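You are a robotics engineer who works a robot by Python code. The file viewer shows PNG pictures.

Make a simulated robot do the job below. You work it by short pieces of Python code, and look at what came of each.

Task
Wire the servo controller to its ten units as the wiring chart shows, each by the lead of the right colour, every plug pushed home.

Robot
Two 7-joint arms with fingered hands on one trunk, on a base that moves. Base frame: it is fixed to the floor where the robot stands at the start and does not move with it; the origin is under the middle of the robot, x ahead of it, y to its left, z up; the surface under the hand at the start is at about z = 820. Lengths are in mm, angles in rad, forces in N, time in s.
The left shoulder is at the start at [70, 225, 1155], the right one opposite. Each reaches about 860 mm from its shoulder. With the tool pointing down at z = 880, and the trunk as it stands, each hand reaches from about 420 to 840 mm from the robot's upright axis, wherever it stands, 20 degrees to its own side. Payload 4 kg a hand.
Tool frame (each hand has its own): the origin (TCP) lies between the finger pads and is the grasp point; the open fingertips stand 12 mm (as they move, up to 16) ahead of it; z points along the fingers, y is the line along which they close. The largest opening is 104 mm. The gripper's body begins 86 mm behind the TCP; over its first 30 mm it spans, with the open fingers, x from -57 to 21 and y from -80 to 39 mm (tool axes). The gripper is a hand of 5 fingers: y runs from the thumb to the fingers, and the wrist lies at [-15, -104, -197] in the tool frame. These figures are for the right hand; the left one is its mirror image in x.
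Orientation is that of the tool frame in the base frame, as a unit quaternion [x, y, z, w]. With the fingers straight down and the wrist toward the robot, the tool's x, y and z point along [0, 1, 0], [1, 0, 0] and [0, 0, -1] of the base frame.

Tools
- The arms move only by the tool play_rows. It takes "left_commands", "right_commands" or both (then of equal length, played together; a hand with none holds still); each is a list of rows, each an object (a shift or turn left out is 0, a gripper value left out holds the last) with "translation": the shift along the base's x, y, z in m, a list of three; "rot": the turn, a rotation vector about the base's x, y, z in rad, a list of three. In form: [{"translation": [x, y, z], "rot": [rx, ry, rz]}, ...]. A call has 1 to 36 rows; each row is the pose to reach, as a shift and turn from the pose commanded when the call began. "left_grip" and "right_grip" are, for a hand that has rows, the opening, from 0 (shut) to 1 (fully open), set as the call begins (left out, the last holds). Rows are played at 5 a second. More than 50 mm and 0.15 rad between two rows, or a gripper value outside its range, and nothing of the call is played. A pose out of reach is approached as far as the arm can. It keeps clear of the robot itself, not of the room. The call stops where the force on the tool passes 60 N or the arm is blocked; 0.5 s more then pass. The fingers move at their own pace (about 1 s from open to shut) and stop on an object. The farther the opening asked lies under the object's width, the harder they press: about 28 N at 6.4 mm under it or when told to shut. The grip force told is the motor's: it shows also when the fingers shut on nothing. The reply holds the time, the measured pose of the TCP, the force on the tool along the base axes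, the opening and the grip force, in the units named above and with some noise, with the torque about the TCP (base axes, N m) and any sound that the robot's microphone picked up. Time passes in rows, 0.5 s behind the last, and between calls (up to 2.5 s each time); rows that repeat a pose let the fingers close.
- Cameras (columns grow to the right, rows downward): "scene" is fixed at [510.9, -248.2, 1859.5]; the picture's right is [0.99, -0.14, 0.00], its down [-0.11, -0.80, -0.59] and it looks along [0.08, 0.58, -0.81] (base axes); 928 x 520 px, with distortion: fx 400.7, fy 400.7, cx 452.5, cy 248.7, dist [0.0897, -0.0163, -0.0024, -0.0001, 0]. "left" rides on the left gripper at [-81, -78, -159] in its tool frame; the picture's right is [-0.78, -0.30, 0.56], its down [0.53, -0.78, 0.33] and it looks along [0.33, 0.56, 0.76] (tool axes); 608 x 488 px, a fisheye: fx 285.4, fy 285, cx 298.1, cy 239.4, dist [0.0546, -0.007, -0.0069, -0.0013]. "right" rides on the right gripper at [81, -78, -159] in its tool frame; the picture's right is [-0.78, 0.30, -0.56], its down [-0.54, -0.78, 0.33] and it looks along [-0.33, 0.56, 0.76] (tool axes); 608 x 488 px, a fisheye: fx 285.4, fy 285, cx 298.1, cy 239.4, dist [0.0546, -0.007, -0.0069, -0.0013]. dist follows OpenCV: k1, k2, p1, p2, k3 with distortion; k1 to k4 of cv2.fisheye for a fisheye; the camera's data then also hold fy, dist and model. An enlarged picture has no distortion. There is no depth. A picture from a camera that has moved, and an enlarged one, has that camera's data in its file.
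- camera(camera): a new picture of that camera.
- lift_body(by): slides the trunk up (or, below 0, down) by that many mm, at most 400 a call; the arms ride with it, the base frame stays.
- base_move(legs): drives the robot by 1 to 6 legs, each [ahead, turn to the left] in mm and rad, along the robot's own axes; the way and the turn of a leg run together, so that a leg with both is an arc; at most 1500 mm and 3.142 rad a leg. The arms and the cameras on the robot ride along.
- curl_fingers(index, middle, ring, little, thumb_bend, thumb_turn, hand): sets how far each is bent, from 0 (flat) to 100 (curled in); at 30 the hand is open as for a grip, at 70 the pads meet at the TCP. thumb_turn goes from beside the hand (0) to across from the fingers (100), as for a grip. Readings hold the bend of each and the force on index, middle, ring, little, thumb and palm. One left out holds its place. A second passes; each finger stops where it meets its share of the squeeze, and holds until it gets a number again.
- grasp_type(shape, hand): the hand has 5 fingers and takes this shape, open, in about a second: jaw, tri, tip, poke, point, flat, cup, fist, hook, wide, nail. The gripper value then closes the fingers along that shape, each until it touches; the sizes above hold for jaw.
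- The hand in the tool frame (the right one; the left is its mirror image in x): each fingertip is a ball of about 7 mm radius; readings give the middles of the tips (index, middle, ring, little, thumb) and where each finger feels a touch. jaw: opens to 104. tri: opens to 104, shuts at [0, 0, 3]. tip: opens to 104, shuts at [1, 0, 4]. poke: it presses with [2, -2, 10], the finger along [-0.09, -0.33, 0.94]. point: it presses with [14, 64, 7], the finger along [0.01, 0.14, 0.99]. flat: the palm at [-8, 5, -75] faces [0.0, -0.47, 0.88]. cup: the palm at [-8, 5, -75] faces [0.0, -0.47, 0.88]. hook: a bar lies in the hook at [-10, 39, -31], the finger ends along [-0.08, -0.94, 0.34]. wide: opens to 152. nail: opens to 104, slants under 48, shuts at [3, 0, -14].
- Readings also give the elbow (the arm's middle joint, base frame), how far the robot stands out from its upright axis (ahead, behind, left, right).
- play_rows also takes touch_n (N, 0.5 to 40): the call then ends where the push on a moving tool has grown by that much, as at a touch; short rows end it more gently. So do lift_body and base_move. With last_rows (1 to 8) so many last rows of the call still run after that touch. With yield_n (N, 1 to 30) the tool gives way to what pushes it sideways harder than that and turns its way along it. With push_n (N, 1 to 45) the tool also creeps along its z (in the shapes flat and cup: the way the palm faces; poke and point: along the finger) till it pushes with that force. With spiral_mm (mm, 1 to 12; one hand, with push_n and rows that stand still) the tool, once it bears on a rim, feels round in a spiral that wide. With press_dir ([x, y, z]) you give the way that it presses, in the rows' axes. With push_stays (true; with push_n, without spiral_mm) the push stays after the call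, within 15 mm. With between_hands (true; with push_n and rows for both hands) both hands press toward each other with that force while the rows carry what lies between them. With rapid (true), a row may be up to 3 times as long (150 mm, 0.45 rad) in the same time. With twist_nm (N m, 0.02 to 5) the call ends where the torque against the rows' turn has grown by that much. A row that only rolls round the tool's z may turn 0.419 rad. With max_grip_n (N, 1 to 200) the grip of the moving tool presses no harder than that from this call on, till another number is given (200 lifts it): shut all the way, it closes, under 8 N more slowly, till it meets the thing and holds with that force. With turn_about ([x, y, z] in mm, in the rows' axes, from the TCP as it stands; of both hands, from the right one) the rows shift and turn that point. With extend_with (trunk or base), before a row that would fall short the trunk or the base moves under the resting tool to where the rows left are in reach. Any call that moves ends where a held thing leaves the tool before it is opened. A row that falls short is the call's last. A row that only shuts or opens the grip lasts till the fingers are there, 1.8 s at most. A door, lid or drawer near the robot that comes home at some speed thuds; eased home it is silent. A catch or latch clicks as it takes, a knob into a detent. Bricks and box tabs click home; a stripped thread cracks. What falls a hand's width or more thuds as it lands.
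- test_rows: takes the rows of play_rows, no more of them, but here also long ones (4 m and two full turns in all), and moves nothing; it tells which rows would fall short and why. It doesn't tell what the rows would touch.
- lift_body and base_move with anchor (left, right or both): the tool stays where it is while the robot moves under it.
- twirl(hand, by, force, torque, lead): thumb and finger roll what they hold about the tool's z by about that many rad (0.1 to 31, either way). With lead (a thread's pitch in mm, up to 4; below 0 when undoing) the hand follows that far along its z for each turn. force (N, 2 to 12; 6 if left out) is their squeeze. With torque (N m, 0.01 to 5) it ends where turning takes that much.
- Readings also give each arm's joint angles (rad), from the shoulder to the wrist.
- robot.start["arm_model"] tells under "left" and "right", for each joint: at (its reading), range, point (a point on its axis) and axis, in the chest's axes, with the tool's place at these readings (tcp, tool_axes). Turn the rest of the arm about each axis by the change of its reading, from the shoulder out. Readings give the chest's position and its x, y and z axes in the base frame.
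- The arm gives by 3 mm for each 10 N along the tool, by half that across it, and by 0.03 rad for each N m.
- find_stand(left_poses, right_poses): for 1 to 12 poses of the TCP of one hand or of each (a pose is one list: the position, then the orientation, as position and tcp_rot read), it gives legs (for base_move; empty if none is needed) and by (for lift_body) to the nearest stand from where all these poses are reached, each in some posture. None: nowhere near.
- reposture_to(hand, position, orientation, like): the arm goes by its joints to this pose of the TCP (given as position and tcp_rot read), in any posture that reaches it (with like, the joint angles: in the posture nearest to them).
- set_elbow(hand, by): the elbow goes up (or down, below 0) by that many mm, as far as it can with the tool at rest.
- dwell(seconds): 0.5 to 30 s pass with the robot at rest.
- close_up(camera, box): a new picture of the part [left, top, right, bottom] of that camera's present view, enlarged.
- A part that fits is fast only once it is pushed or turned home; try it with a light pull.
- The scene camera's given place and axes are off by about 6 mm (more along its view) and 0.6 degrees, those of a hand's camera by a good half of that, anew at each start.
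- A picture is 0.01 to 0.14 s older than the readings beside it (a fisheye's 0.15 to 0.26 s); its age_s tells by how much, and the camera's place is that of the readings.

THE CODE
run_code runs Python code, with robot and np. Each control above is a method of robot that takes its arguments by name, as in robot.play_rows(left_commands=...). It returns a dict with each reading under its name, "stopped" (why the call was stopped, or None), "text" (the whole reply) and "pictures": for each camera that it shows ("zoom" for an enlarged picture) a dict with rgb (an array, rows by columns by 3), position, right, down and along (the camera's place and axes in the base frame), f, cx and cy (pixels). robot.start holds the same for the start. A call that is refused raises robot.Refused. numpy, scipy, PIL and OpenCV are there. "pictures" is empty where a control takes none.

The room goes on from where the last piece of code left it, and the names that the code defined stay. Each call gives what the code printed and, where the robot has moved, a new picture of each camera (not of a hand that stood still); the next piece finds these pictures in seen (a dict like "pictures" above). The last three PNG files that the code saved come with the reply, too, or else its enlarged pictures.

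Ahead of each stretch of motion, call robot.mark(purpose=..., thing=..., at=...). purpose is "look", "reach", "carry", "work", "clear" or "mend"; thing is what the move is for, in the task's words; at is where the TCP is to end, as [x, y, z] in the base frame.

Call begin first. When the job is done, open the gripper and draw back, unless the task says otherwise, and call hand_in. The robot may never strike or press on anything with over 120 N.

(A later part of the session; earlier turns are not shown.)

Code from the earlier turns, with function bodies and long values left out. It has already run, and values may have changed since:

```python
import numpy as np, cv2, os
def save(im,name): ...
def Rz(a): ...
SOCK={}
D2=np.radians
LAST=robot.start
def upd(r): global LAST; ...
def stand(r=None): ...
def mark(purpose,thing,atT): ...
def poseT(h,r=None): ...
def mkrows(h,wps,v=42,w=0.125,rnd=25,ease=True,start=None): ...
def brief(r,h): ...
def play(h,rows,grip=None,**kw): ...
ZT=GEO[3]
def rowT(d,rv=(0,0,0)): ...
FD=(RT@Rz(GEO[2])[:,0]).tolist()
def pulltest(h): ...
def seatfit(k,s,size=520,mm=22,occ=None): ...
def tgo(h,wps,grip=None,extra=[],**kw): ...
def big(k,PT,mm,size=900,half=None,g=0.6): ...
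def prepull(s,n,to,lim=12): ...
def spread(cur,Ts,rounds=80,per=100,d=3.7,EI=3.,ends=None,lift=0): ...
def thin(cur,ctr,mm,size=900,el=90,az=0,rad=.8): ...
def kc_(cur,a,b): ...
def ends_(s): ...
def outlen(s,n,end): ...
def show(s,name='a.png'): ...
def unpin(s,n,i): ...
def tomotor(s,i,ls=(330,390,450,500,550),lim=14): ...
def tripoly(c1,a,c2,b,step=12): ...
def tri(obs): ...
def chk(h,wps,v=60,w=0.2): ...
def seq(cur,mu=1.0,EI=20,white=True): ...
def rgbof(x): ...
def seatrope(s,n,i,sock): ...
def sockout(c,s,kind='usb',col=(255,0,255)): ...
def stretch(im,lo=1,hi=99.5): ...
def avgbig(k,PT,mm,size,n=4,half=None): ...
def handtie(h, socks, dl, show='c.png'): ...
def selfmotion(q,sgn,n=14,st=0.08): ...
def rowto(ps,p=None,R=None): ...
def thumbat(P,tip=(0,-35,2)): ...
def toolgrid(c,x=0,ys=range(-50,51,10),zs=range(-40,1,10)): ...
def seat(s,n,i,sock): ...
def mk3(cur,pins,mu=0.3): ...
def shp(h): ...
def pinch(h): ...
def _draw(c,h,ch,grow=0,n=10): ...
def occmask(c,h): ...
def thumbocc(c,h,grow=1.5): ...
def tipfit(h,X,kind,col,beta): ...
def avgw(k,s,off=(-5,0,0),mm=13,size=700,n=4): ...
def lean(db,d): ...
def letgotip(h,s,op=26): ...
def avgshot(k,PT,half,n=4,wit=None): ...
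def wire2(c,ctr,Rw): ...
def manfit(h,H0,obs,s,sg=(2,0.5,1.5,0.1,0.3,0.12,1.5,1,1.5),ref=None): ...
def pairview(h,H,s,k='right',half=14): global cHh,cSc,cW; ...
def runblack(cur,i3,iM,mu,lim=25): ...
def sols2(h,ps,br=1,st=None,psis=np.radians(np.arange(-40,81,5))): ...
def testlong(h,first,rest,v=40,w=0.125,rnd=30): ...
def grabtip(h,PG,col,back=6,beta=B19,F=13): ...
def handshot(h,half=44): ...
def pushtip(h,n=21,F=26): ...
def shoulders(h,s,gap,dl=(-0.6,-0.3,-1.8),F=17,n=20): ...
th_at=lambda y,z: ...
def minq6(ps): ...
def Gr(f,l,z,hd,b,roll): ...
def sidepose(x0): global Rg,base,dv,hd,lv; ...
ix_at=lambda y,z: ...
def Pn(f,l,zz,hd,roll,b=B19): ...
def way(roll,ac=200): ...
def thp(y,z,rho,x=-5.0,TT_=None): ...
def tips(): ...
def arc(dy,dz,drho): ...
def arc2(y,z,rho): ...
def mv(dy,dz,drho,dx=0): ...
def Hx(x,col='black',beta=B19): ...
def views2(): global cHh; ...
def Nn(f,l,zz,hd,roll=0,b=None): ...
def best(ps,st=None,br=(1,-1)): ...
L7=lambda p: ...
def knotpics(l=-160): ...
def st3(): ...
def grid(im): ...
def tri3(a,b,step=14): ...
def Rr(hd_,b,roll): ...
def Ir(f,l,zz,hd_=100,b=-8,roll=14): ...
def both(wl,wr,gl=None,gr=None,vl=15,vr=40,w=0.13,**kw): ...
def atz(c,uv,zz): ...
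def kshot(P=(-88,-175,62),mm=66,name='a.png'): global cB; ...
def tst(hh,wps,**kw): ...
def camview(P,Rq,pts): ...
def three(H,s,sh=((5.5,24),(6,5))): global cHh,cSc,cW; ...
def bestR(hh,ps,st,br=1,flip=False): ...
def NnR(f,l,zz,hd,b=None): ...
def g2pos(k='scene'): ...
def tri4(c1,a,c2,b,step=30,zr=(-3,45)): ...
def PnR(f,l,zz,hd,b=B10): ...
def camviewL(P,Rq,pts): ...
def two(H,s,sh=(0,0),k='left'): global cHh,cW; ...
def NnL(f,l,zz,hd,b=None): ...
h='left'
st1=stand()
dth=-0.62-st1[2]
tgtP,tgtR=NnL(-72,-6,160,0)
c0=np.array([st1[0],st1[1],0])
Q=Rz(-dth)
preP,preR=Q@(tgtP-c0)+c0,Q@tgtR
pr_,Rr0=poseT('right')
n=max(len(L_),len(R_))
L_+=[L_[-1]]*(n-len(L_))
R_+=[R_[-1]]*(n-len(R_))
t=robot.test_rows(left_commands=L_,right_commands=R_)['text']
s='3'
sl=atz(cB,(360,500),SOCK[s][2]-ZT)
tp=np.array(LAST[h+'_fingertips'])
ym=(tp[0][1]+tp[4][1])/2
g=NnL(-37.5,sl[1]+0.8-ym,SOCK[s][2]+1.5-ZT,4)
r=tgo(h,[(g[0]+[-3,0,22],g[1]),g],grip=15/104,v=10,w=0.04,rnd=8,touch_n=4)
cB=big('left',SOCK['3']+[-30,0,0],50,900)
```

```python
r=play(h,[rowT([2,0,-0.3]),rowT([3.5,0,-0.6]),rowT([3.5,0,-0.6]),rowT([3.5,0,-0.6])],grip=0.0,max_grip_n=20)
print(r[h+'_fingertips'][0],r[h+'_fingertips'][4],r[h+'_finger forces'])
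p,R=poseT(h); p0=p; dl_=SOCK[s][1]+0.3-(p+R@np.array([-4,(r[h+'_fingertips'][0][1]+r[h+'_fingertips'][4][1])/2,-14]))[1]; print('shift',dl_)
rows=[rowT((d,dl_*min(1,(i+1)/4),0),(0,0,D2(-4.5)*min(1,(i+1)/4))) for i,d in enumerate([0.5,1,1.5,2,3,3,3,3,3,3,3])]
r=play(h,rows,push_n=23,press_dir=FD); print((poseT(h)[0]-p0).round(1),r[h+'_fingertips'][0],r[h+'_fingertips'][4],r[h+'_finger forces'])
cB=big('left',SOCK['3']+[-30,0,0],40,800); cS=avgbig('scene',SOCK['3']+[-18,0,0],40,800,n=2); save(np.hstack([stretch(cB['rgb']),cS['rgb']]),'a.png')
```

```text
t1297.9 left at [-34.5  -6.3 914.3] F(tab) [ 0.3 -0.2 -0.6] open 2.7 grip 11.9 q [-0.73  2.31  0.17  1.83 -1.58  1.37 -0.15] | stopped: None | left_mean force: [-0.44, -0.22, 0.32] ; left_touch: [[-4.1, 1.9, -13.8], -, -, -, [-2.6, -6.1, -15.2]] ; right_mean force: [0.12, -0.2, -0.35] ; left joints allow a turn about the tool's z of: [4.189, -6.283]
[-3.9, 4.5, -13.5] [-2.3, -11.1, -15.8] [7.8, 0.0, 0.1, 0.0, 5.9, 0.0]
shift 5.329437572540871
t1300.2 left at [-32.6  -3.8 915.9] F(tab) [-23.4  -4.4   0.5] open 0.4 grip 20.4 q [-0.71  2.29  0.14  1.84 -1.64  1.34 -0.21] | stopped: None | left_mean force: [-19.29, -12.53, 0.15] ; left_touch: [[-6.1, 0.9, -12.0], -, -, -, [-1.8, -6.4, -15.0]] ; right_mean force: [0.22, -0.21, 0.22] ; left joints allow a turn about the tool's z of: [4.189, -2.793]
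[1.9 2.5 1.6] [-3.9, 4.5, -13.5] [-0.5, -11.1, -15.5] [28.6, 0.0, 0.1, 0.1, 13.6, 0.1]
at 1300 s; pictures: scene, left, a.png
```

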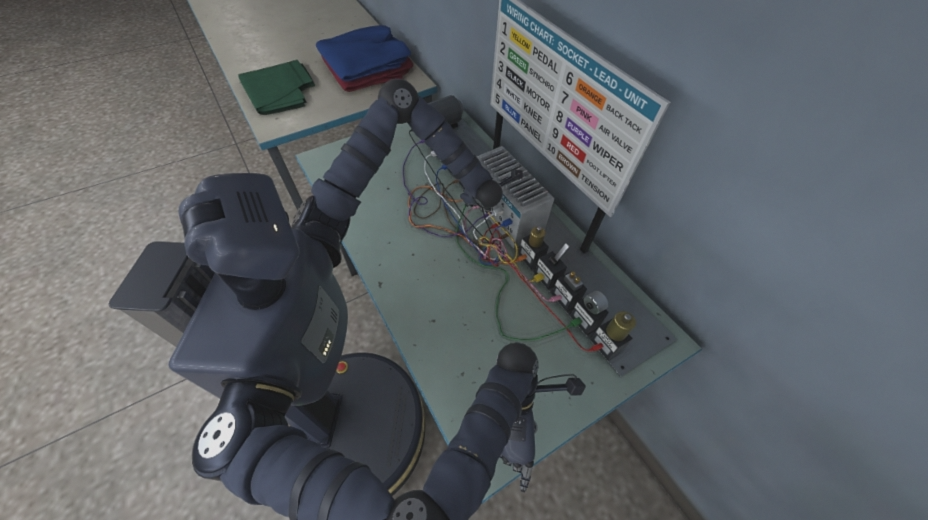

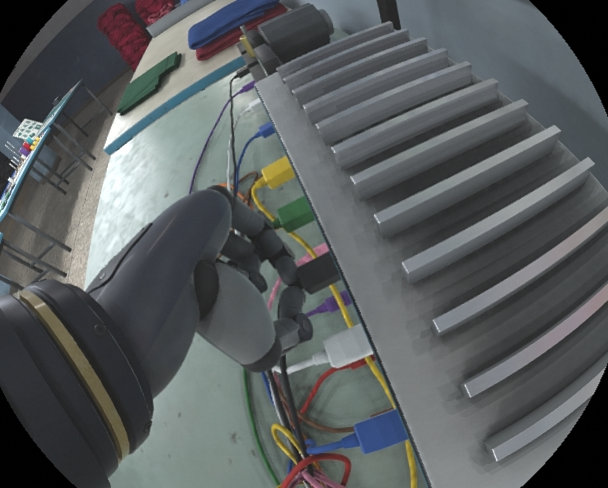

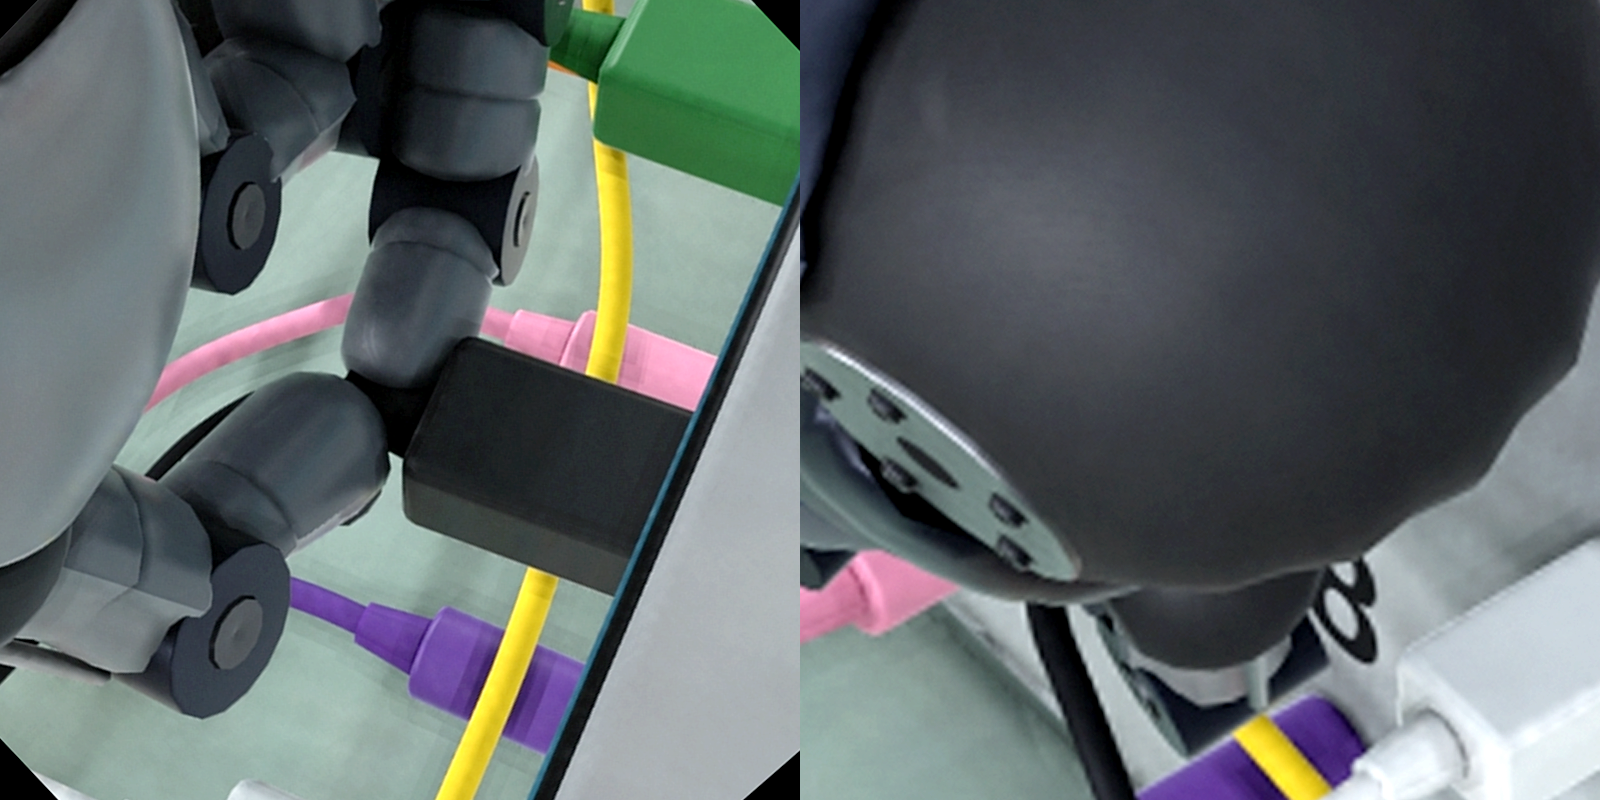

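```python
d=pulltest(h)
p,R=poseT(h); mark('clear','black plug in socket 3',p+[-22,0,42])
r=play(h,[rowT([0.5,0,0])]*2+[rowT(d) for d in ([-1,0,4],[-3,0,12],[-8,1,24],[-16,4,36],[-24,10,42])],grip=16/104)
mark('mend','yellow plug in socket 1: press it home again',NnL(-36,96,110,0)[0])
r=tgo(h,[NnL(-68,95,152,2)],v=22,w=0.05)
cB=big('left',SOCK['1']+[-22,0,0],45,800); r1=[stretch(big('left',SOCK[s_]+[-10,0,0],20,520)['rgb']) for s_ in '123']
save(grid(stretch(cB['rgb'])),'a.png'); save(np.hstack(r1),'b.png')
for s_ in ['1','2','3']: o=seatfit('left',s_)
```

```text
t1301.6 left at [-37.4  -3.2 913.5] F(tab) [ 3.2 -2.  -0.1] open 0.0 grip 19.6 q [-0.68  2.28  0.13  1.88 -1.65  1.34 -0.18] | stopped: None | left_mean force: [-1.98, -3.81, 0.02] ; left_touch: [[-4.3, -1.3, -13.5], -, -, -, [-4.8, -6.2, -14.1]] ; right_mean force: [-0.09, 0.05, 0.0] ; left joints allow a turn about the tool's z of: [4.014, -6.283]
pull: went [-5.3  0.6 -2.1]
t1305.0 left at [-62.5   9.  958.2] F(tab) [ 0.2 -0.1  0.2] open 16.6 grip 0.1 q [-0.47  2.26  0.05  2.   -1.62  1.43 -0.22] | stopped: None | left joints allow a turn about the tool's z of: [4.014, -6.283]
t1306.6 left at [-68.   93.6 953.6] F(tab) [ 0.   0.6 -0.1] open 16.6 grip 0.1 q [-0.18  2.16 -0.29  2.02 -1.73  1.39 -0.32] | stopped: None | left joints allow a turn about the tool's z of: [4.014, -6.283]
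tie: no socket seen
1 tied False gap 0.16 dz 0.29 yaw 3.0 droop 1.0 [0.09 0.17 0.39]
tie: no socket seen
2 tied False gap -0.83 dz 0.06 yaw -0.1 droop 1.2 [0.11 0.11 0.46]
tie: no socket seen
3 tied False gap -1.94 dz -0.17 yaw 2.5 droop 0.9 [0.2  0.13 0.58]
at 1307 s; pictures: scene, left, a.png, b.png
```

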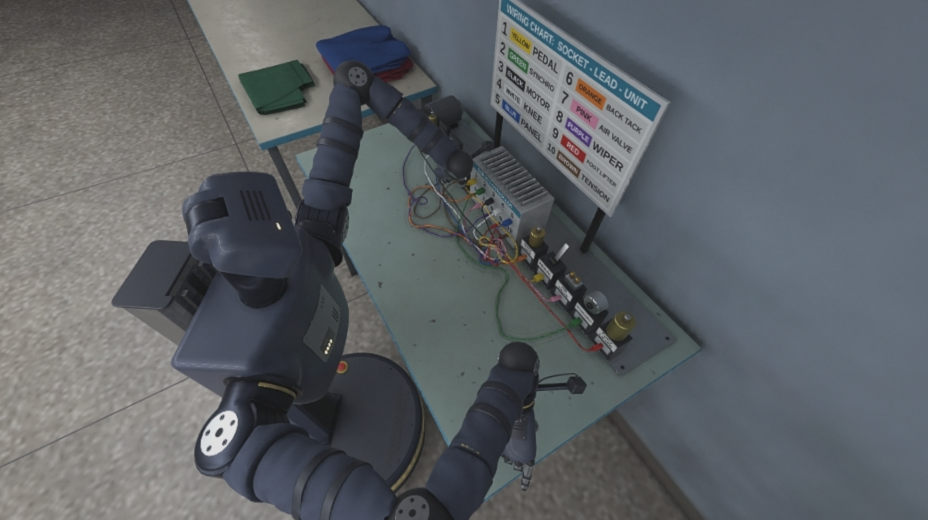

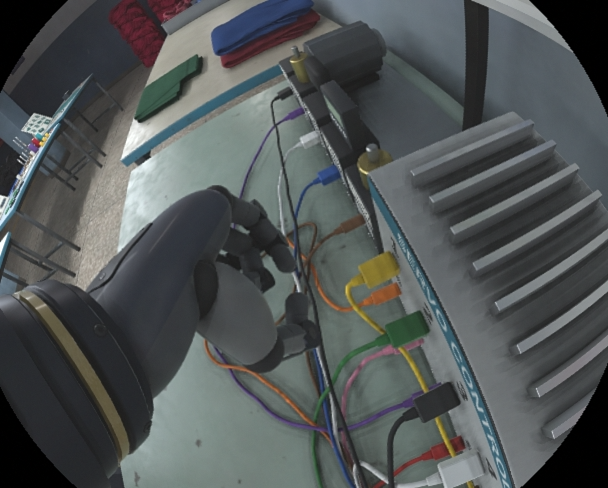

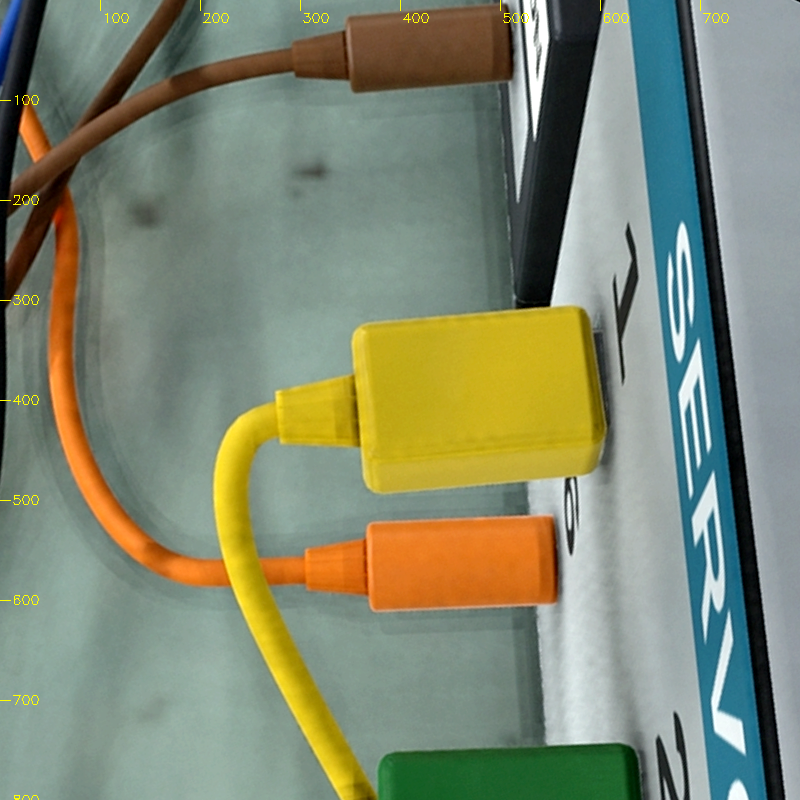

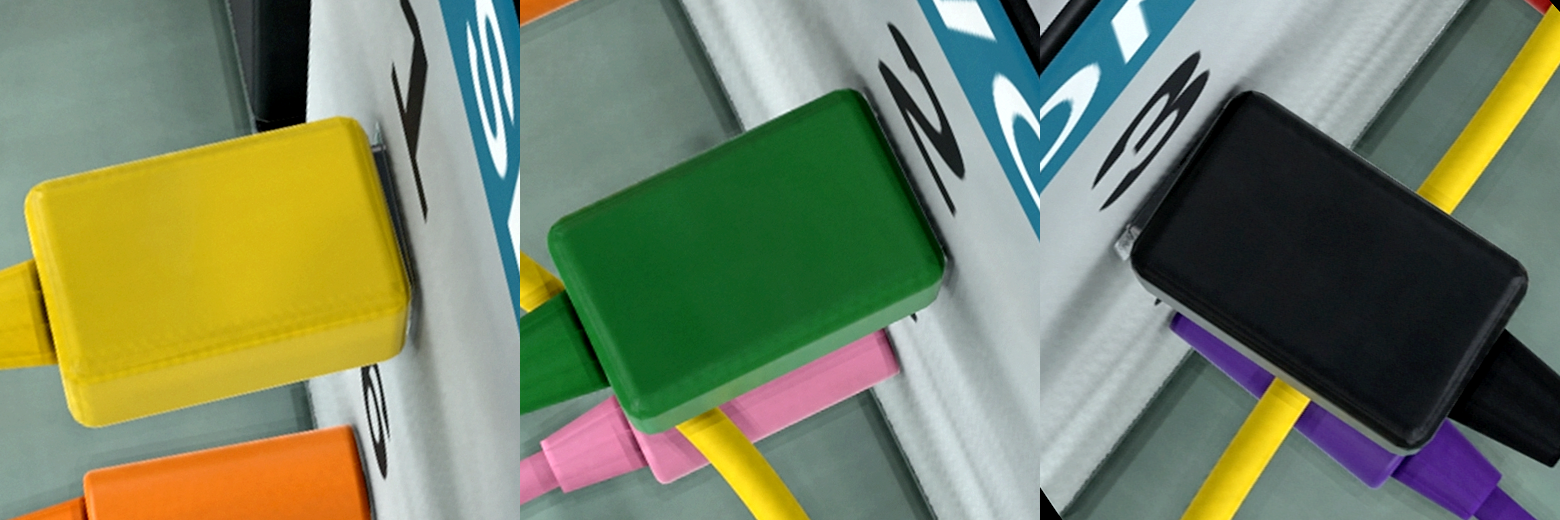

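```python
import inspect
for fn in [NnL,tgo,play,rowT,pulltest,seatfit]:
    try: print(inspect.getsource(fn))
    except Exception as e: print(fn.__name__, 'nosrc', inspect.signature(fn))
print(poseT('left'))
s='1'
sl=atz(cB,(300,413),SOCK['1'][2]-ZT); print(sl, SOCK['1'])
z=big('left',SOCK[s]+[-15,0,0],35,700)
save('/tmp/a.png',stretch(z['rgb'])) if False else None
from PIL import Image
Image.fromarray(stretch(z['rgb'])).save('/tmp/a.png')
print(seatfit('left',s))
```

```text
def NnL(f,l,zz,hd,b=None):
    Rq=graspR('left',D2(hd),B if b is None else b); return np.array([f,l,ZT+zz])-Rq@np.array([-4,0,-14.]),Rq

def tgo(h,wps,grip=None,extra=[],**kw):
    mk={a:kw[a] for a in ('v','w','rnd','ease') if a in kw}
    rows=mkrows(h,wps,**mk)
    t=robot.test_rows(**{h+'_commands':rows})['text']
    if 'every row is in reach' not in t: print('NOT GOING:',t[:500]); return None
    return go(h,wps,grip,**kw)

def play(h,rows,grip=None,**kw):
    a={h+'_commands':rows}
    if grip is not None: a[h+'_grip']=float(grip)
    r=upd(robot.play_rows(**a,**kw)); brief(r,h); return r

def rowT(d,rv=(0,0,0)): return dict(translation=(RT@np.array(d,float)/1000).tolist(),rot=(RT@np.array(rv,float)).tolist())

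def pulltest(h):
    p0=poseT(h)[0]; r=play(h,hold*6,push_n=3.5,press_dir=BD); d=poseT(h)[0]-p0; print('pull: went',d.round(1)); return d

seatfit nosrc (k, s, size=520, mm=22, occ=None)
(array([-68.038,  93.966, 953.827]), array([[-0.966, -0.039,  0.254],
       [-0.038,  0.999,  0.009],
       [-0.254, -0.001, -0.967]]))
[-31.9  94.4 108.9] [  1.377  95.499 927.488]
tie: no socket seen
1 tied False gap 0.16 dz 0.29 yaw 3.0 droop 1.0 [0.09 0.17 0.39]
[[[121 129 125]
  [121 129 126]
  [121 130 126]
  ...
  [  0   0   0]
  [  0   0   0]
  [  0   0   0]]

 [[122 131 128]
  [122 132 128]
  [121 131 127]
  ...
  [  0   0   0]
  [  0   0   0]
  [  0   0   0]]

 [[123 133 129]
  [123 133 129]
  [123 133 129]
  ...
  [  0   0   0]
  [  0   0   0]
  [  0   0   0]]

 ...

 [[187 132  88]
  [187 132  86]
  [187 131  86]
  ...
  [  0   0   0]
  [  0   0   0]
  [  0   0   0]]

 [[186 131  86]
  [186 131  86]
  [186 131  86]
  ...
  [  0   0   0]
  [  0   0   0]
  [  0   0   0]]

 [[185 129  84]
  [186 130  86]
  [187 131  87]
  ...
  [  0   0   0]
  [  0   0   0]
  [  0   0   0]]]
at 1307 s; pictures: a.png
```

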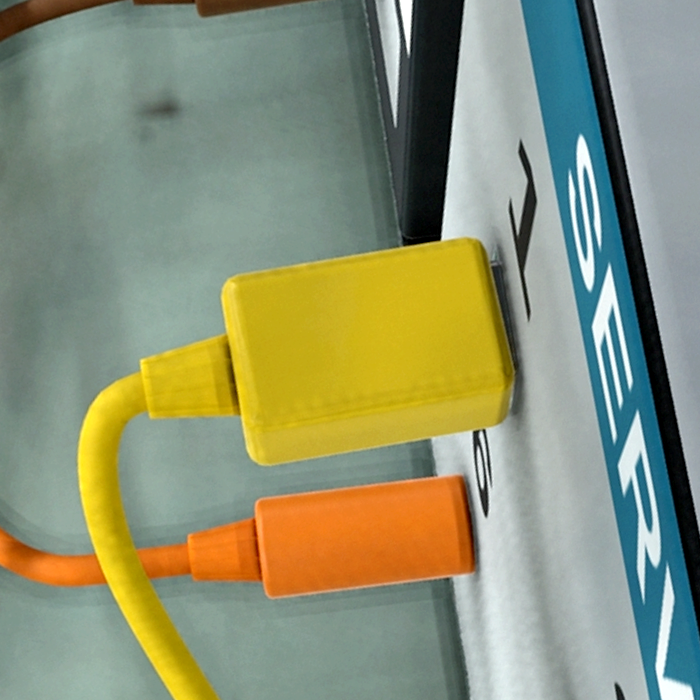

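```python
h='left'; s='1'
g=NnL(-35.3, sl[1]+0.6, SOCK[s][2]+1.5-ZT, 2)
mark('mend','yellow plug in socket 1',g[0])
r=tgo(h,[(g[0]+[-3,0,22],g[1]),g],grip=15/104,v=10,w=0.04,rnd=8,touch_n=4)
print(poseT(h)[0], g[0])
z=big('left',SOCK[s]+[-22,0,0],35,700)
Image.fromarray(stretch(z['rgb'])).save('/tmp/a.png')
```

```text
t1309.3 left at [-37.   95.2 913.1] F(tab) [-0.2  0.1  0.5] open 15.7 grip 0.0 q [-0.41  2.1  -0.16  1.88 -1.79  1.34 -0.32] | stopped: None | left joints allow a turn about the tool's z of: [4.014, -6.283]
[-36.962  95.217 913.1  ] [-35.54   94.992 914.43 ]
at 1309 s; pictures: scene, left, a.png
```

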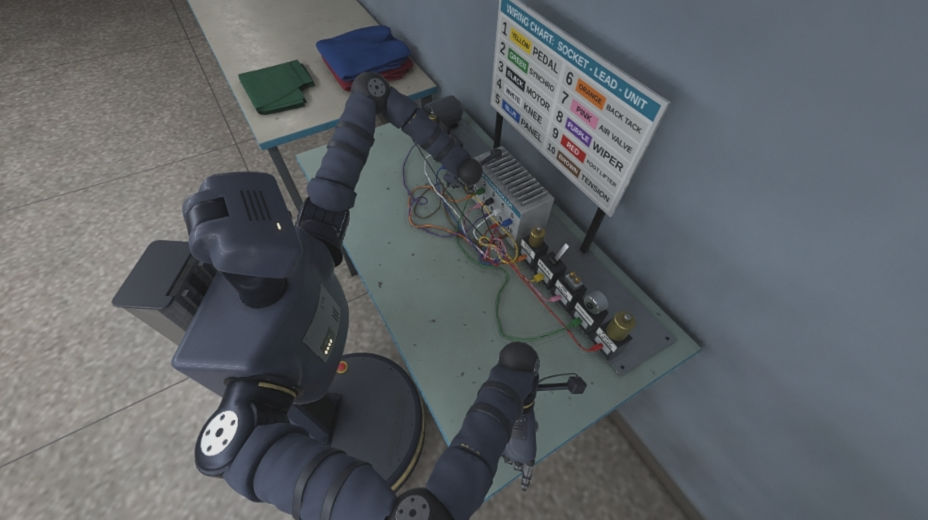

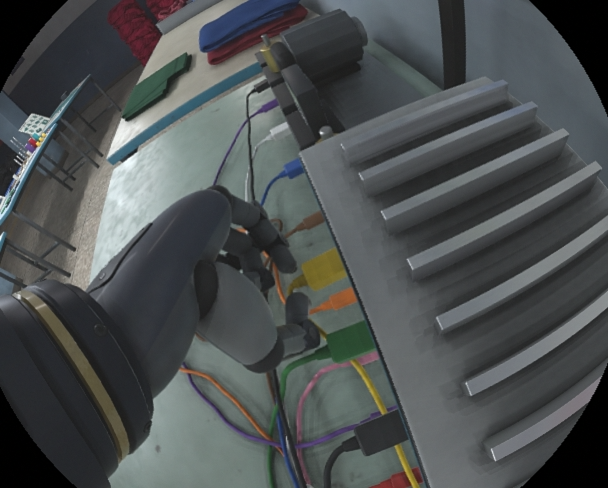

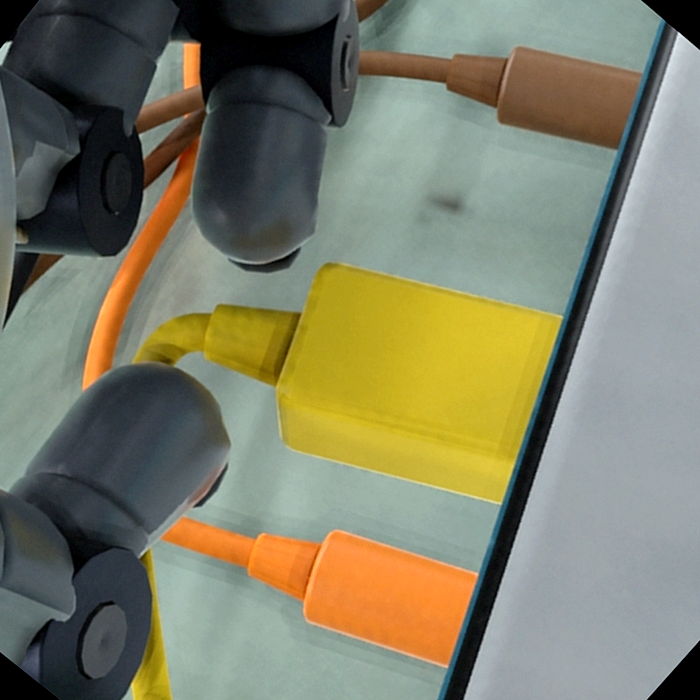

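```python
r=play(h,[rowT([2,0,-.1])]+[rowT([3.5,0,-.2])]*3,grip=0.0,max_grip_n=20)
z=big('left',SOCK[s]+[-22,0,0],35,700)
Image.fromarray(stretch(z['rgb'])).save('/tmp/a.png')
print(poseT(h))
```

```text
t1310.6 left at [-33.7  95.8 914.3] F(tab) [-2.1  1.1 -0.1] open 1.5 grip 19.6 q [-0.42  2.1  -0.15  1.87 -1.79  1.34 -0.33] | stopped: None | left_mean force: [-2.1, 0.2, -0.12] ; left_touch: [[-5.1, 2.3, -14.0], -, -, -, [-2.2, -4.2, -14.7]] ; right_mean force: [-0.02, -0.02, -0.05] ; left joints allow a turn about the tool's z of: [4.014, -6.283]
(array([-33.589,  94.83 , 914.484]), array([[-0.966, -0.036,  0.257],
       [-0.034,  0.999,  0.013],
       [-0.257,  0.004, -0.966]]))
at 1311 s; pictures: scene, left, a.png
```

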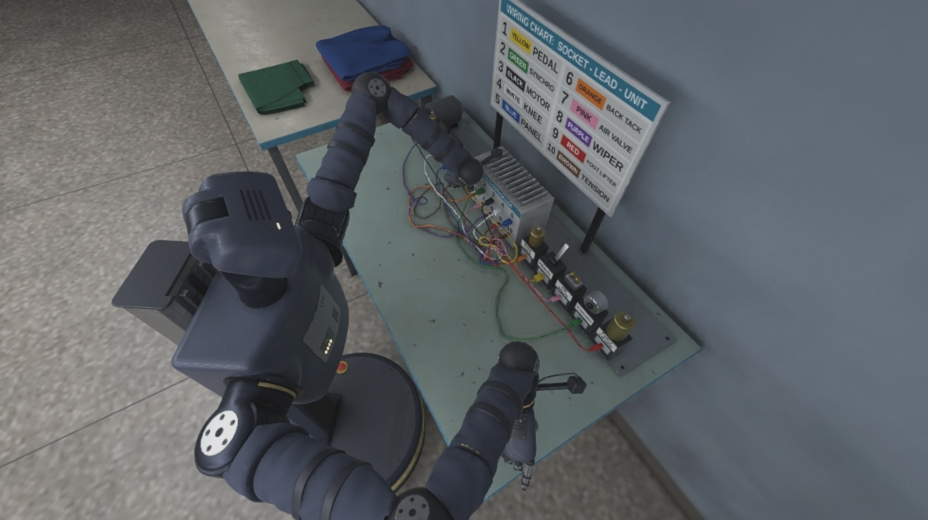

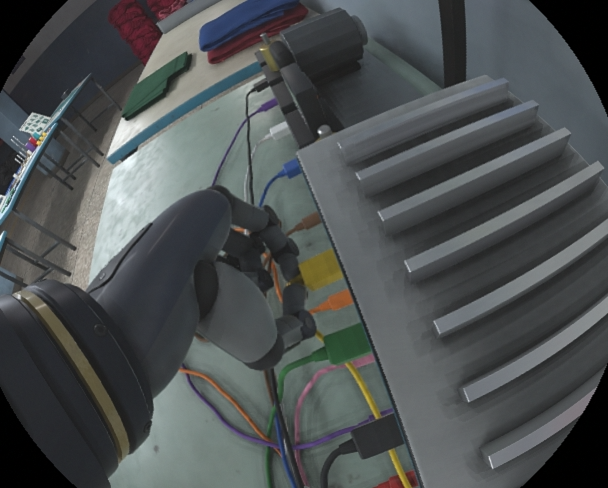

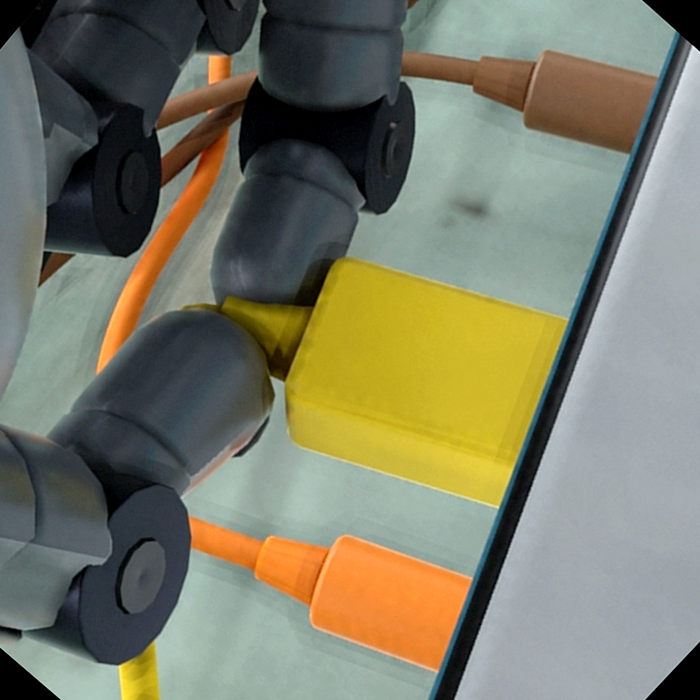

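```python
dl=1.2; yaw=np.radians(-2)
ds=[0.5,1,1.5,2]+[3]*7
fr=[.25,.5,.75,1]+[1]*7
p0=poseT(h)[0]
r=play(h,[rowT((d,dl*q,0),(0,0,yaw*q)) for d,q in zip(ds,fr)],push_n=23,press_dir=FD)
print(poseT(h)[0]-p0, r['text'][-600:])
z=big('left',SOCK[s]+[-22,0,0],35,700)
Image.fromarray(stretch(z['rgb'])).save('/tmp/a.png')
pulltest(h)
z=big('left',SOCK[s]+[-22,0,0],35,700)
Image.fromarray(stretch(z['rgb'])).save('/tmp/b.png')
```

```text
t1313.0 left at [-30.5  96.3 913.1] F(tab) [-22.5   1.2   0.3] open 1.4 grip 20.1 q [-0.43  2.09 -0.15  1.85 -1.8   1.32 -0.36] | stopped: None | left_mean force: [-22.05, -8.26, -0.03] ; left_touch: [[-6.9, 2.4, -10.8], -, -, -, [-2.0, -3.1, -14.9]] ; right_mean force: [0.05, 0.0, 0.09] ; left joints allow a turn about the tool's z of: [4.014, -2.443]
[ 3.135  1.509 -1.384] _finger forces: [0.0, 0.0, 0.1, 0.1, 0.0, 0.0]
right_fingertips: [[0.6, 57.3, 2.8], [-8.8, -4.3, -47.4], [-24.5, -7.6, -55.4], [-35.4, -8.7, -61.6], [0.2, -60.4, 0.7]]
right_joint angles: [1.923, 0.377, -2.039, 1.644, -1.583, 1.805, -0.264]
right_elbow: [465.0, -230.7, 1248.1]
left joints allow a turn about the tool's z of: [4.014, -2.443]
trunk travel left (down, up): [-645.0, 295.0]
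robot x, y, heading: [177.9, 169.0, -0.219]
stands out: [559.0, 270.0, 640.0, 407.0]
chest position: [174.9, 167.7, 1149.8]
chest axes: [[0.976, -0.2179, 0.0031], [0.2179, 0.976, 0.0021], [-0.0035, -0.0013, 1.0]]
t1314.7 left at [-33.   95.6 914.3] F(tab) [4.  0.4 0.8] open 0.9 grip 19.7 q [-0.38  2.09 -0.18  1.89 -1.81  1.33 -0.35] | stopped: None | left_mean force: [-0.94, 1.61, -0.09] ; left_touch: [[-5.0, 2.0, -14.1], -, -, -, [-3.2, -3.5, -15.1]] ; right_mean force: [-0.07, 0.19, -0.24] ; left joints allow a turn about the tool's z of: [4.014, -6.283]
pull: went [-2.3 -0.9  1.3]
at 1315 s; pictures: scene, a.png, b.png
```

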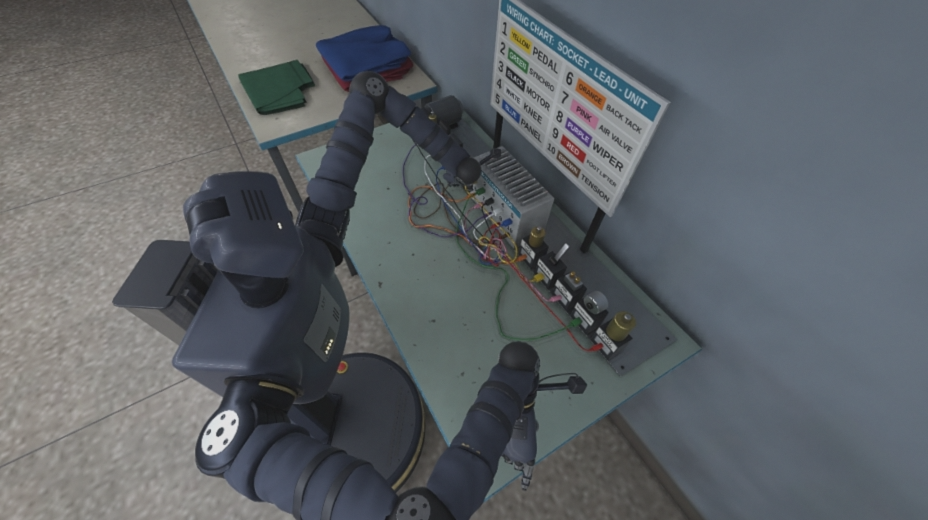

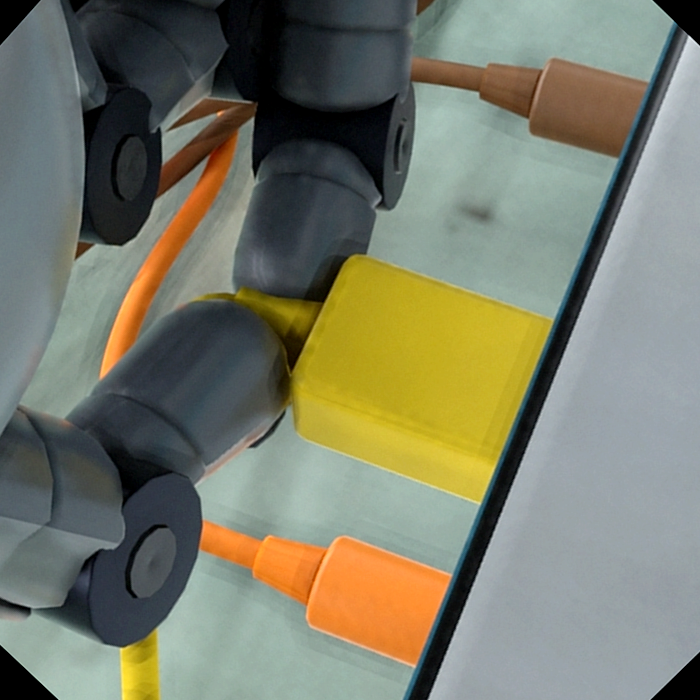

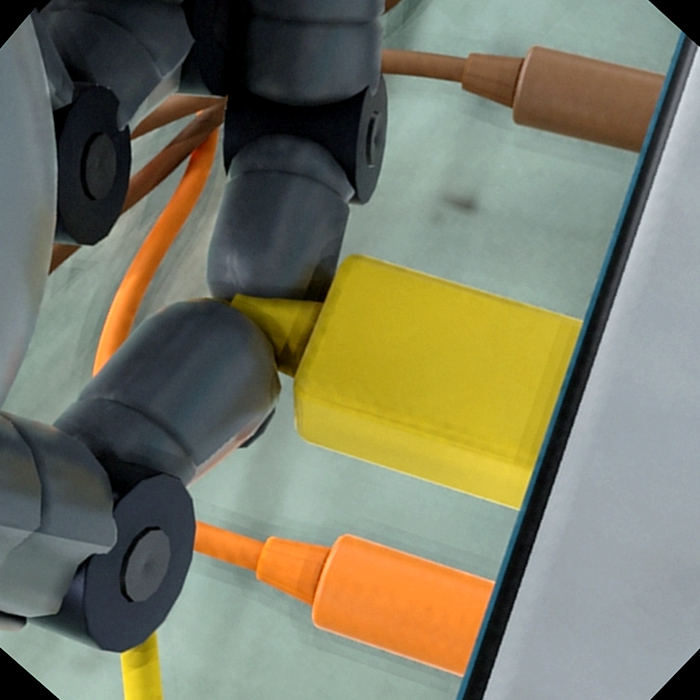

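```python
mark('clear','yellow plug in socket 1',poseT(h)[0]+[-36,0,42])
r=play(h,[rowT([.5,0,0])]*2+[rowT(d) for d in ([-1,0,4],[-3,0,12],[-9,0,24],[-20,0,35],[-33,-1,40])],grip=16/104)
out=seatfit('left',s)
z=big('left',SOCK[s]+[-15,0,0],35,700)
Image.fromarray(stretch(z['rgb'])).save('/tmp/a.png')
```

```text
t1318.0 left at [-71.1  94.5 954.8] F(tab) [-0.2 -0.3 -0.7] open 17.1 grip 0.0 q [-0.15  2.16 -0.32  2.04 -1.76  1.37 -0.34] | stopped: None | left joints allow a turn about the tool's z of: [4.014, -6.283]
tie: no socket seen
1 tied False gap 0.56 dz 1.09 yaw 1.0 droop -1.5 [0.23 0.19 0.44]
at 1318 s; pictures: scene, left, a.png
```

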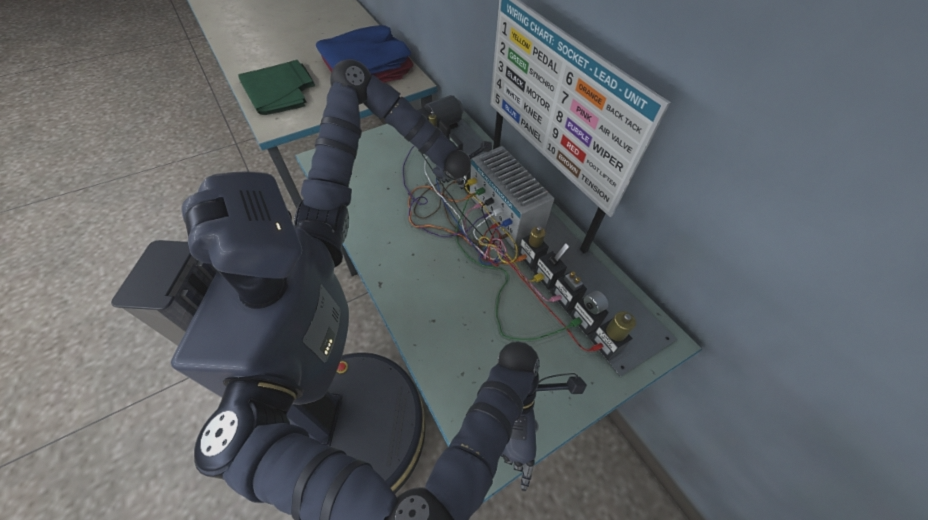

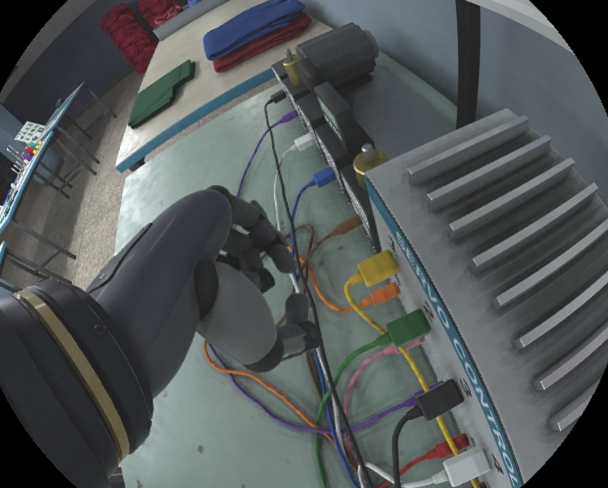

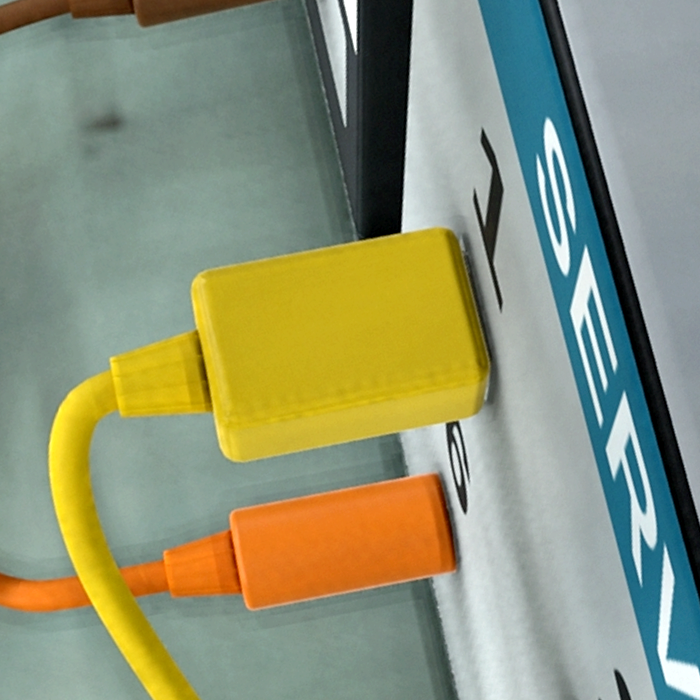

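```python
print(list(SOCK.keys()))
ims=[]
for k in ['1','2','3','4','6','7']:
    z=big('left',SOCK[k]+[-10,0,0],20,460); ims.append(stretch(z['rgb']))
Image.fromarray(np.vstack([np.hstack(ims[:3]),np.hstack(ims[3:])])).save('/tmp/a.png')
ks=[k for k in SOCK if not k.isdigit()]
ims=[]
for k in ks:
    z=avgbig('scene',SOCK[k]+[-12,0,0],24,300,n=2,half=9)
    im=z['rgb'] if isinstance(z,dict) else z
    ims.append(stretch(np.asarray(im).astype(np.uint8)))
print(ks)
Image.fromarray(np.vstack([np.hstack(ims[:5]),np.hstack(ims[5:10])])).save('/tmp/b.png')
ims=[]
for k in [str(i) for i in range(1,11)]:
    z=avgbig('scene',SOCK[k]+[-12,0,0],24,300,n=2,half=9)
    im=z['rgb'] if isinstance(z,dict) else z
    ims.append(stretch(np.asarray(im).astype(np.uint8)))
Image.fromarray(np.vstack([np.hstack(ims[:5]),np.hstack(ims[5:10])])).save('/tmp/c.png')
```

```text
['1', '6', 'TENS', 'BACK', '2', '7', 'PANEL', 'PEDAL', '3', '8', 'KNEE', 'AIR', '4', '9', 'WIPER', 'SYN', '5', '10', 'MOTOR', 'FOOT']
['TENS', 'BACK', 'PANEL', 'PEDAL', 'KNEE', 'AIR', 'WIPER', 'SYN', 'MOTOR', 'FOOT']
at 1318 s; pictures: a.png, b.png, c.png
```

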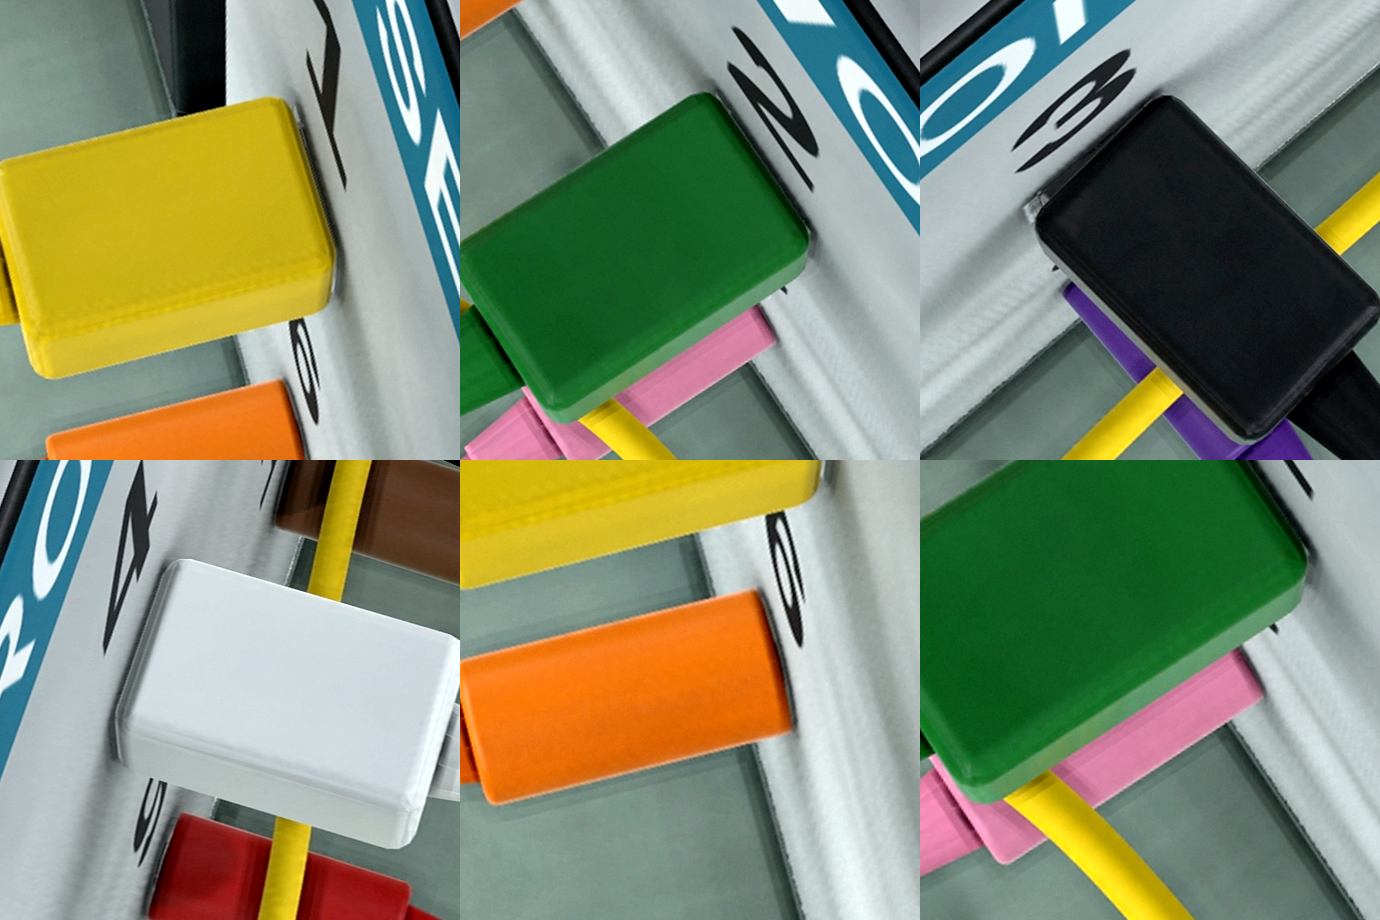

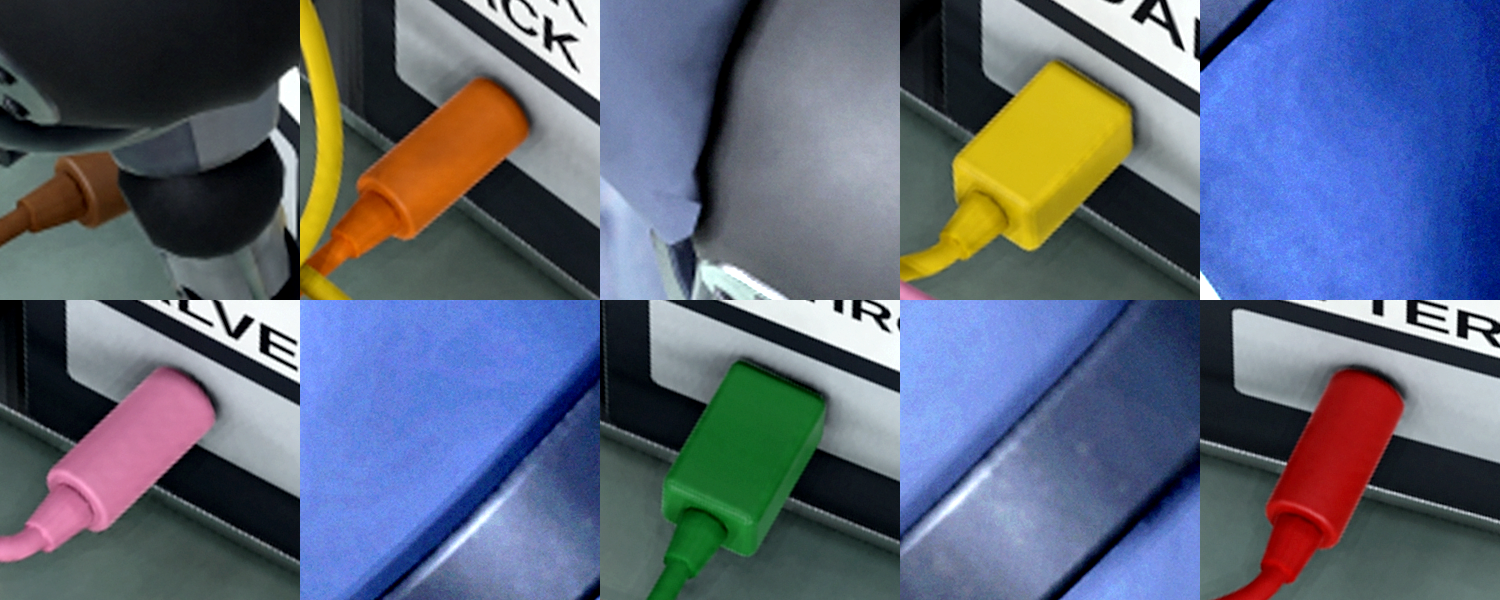

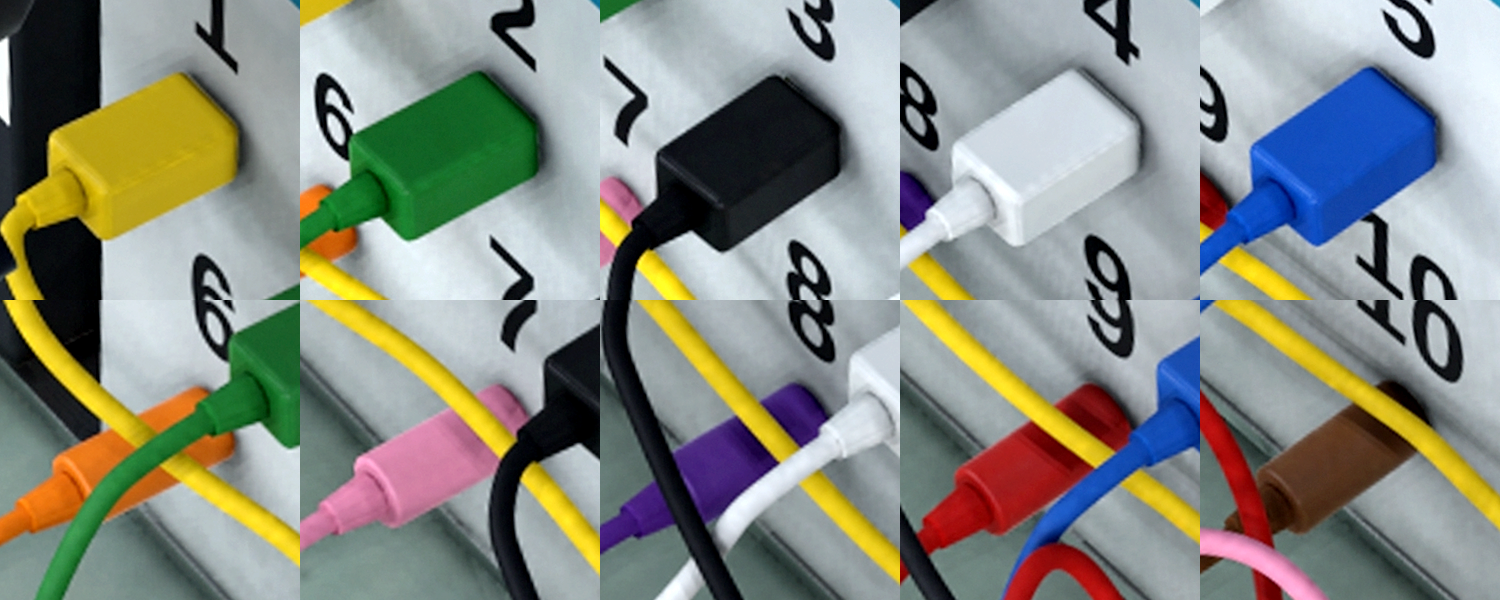

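```python
ims=[]
for k in ['TENS','PANEL','KNEE','WIPER','MOTOR']:
    z=avgbig('left',SOCK[k]+[-12,0,0],26,450,n=3,half=9)
    im=z['rgb'] if isinstance(z,dict) else z
    ims.append(stretch(np.asarray(im).astype(np.uint8)))
ims.append(np.zeros_like(ims[0]))
Image.fromarray(np.vstack([np.hstack(ims[:3]),np.hstack(ims[3:])])).save('/tmp/a.png')
p,Rq=poseT('left')
for tgt in ([-250,150,1040],[-230,200,1040],[-200,150,1060]):
    rows=mkrows('left',[(p+[-25,0,35],Rq),(np.array(tgt,float),Rq)],v=30,w=0.1,rnd=20)
    print(tgt,robot.test_rows(left_commands=rows)['text'][:300])
```

```text
[-250, 150, 1040] left hand would fall short: row 8, 9, 10 (row 8: joint 4 at its end (1 is at the shoulder); short by 7.0 mm and 0.0 rad; the last pose is in reach with the trunk moved by -50.0 mm; with extend_with the robot looks for a place from which the rows are in reach)
left fingertips at the last pose, as now
[-230, 200, 1040] every row is in reach
left fingertips at the last pose, as now bent (base frame): [[457.0, 702.0, 1053.0], [446.0, 677.0, 1083.0], [430.0, 667.0, 1086.0], [419.0, 661.0, 1089.0], [468.0, 673.0, 1053.0]]
[-200, 150, 1060] every row is in reach
left fingertips at the last pose, as now bent (base frame): [[504.0, 667.0, 1073.0], [493.0, 642.0, 1103.0], [477.0, 632.0, 1106.0], [465.0, 627.0, 1109.0], [514.0, 638.0, 1073.0]]
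at 1318 s; pictures: scene, a.png
```

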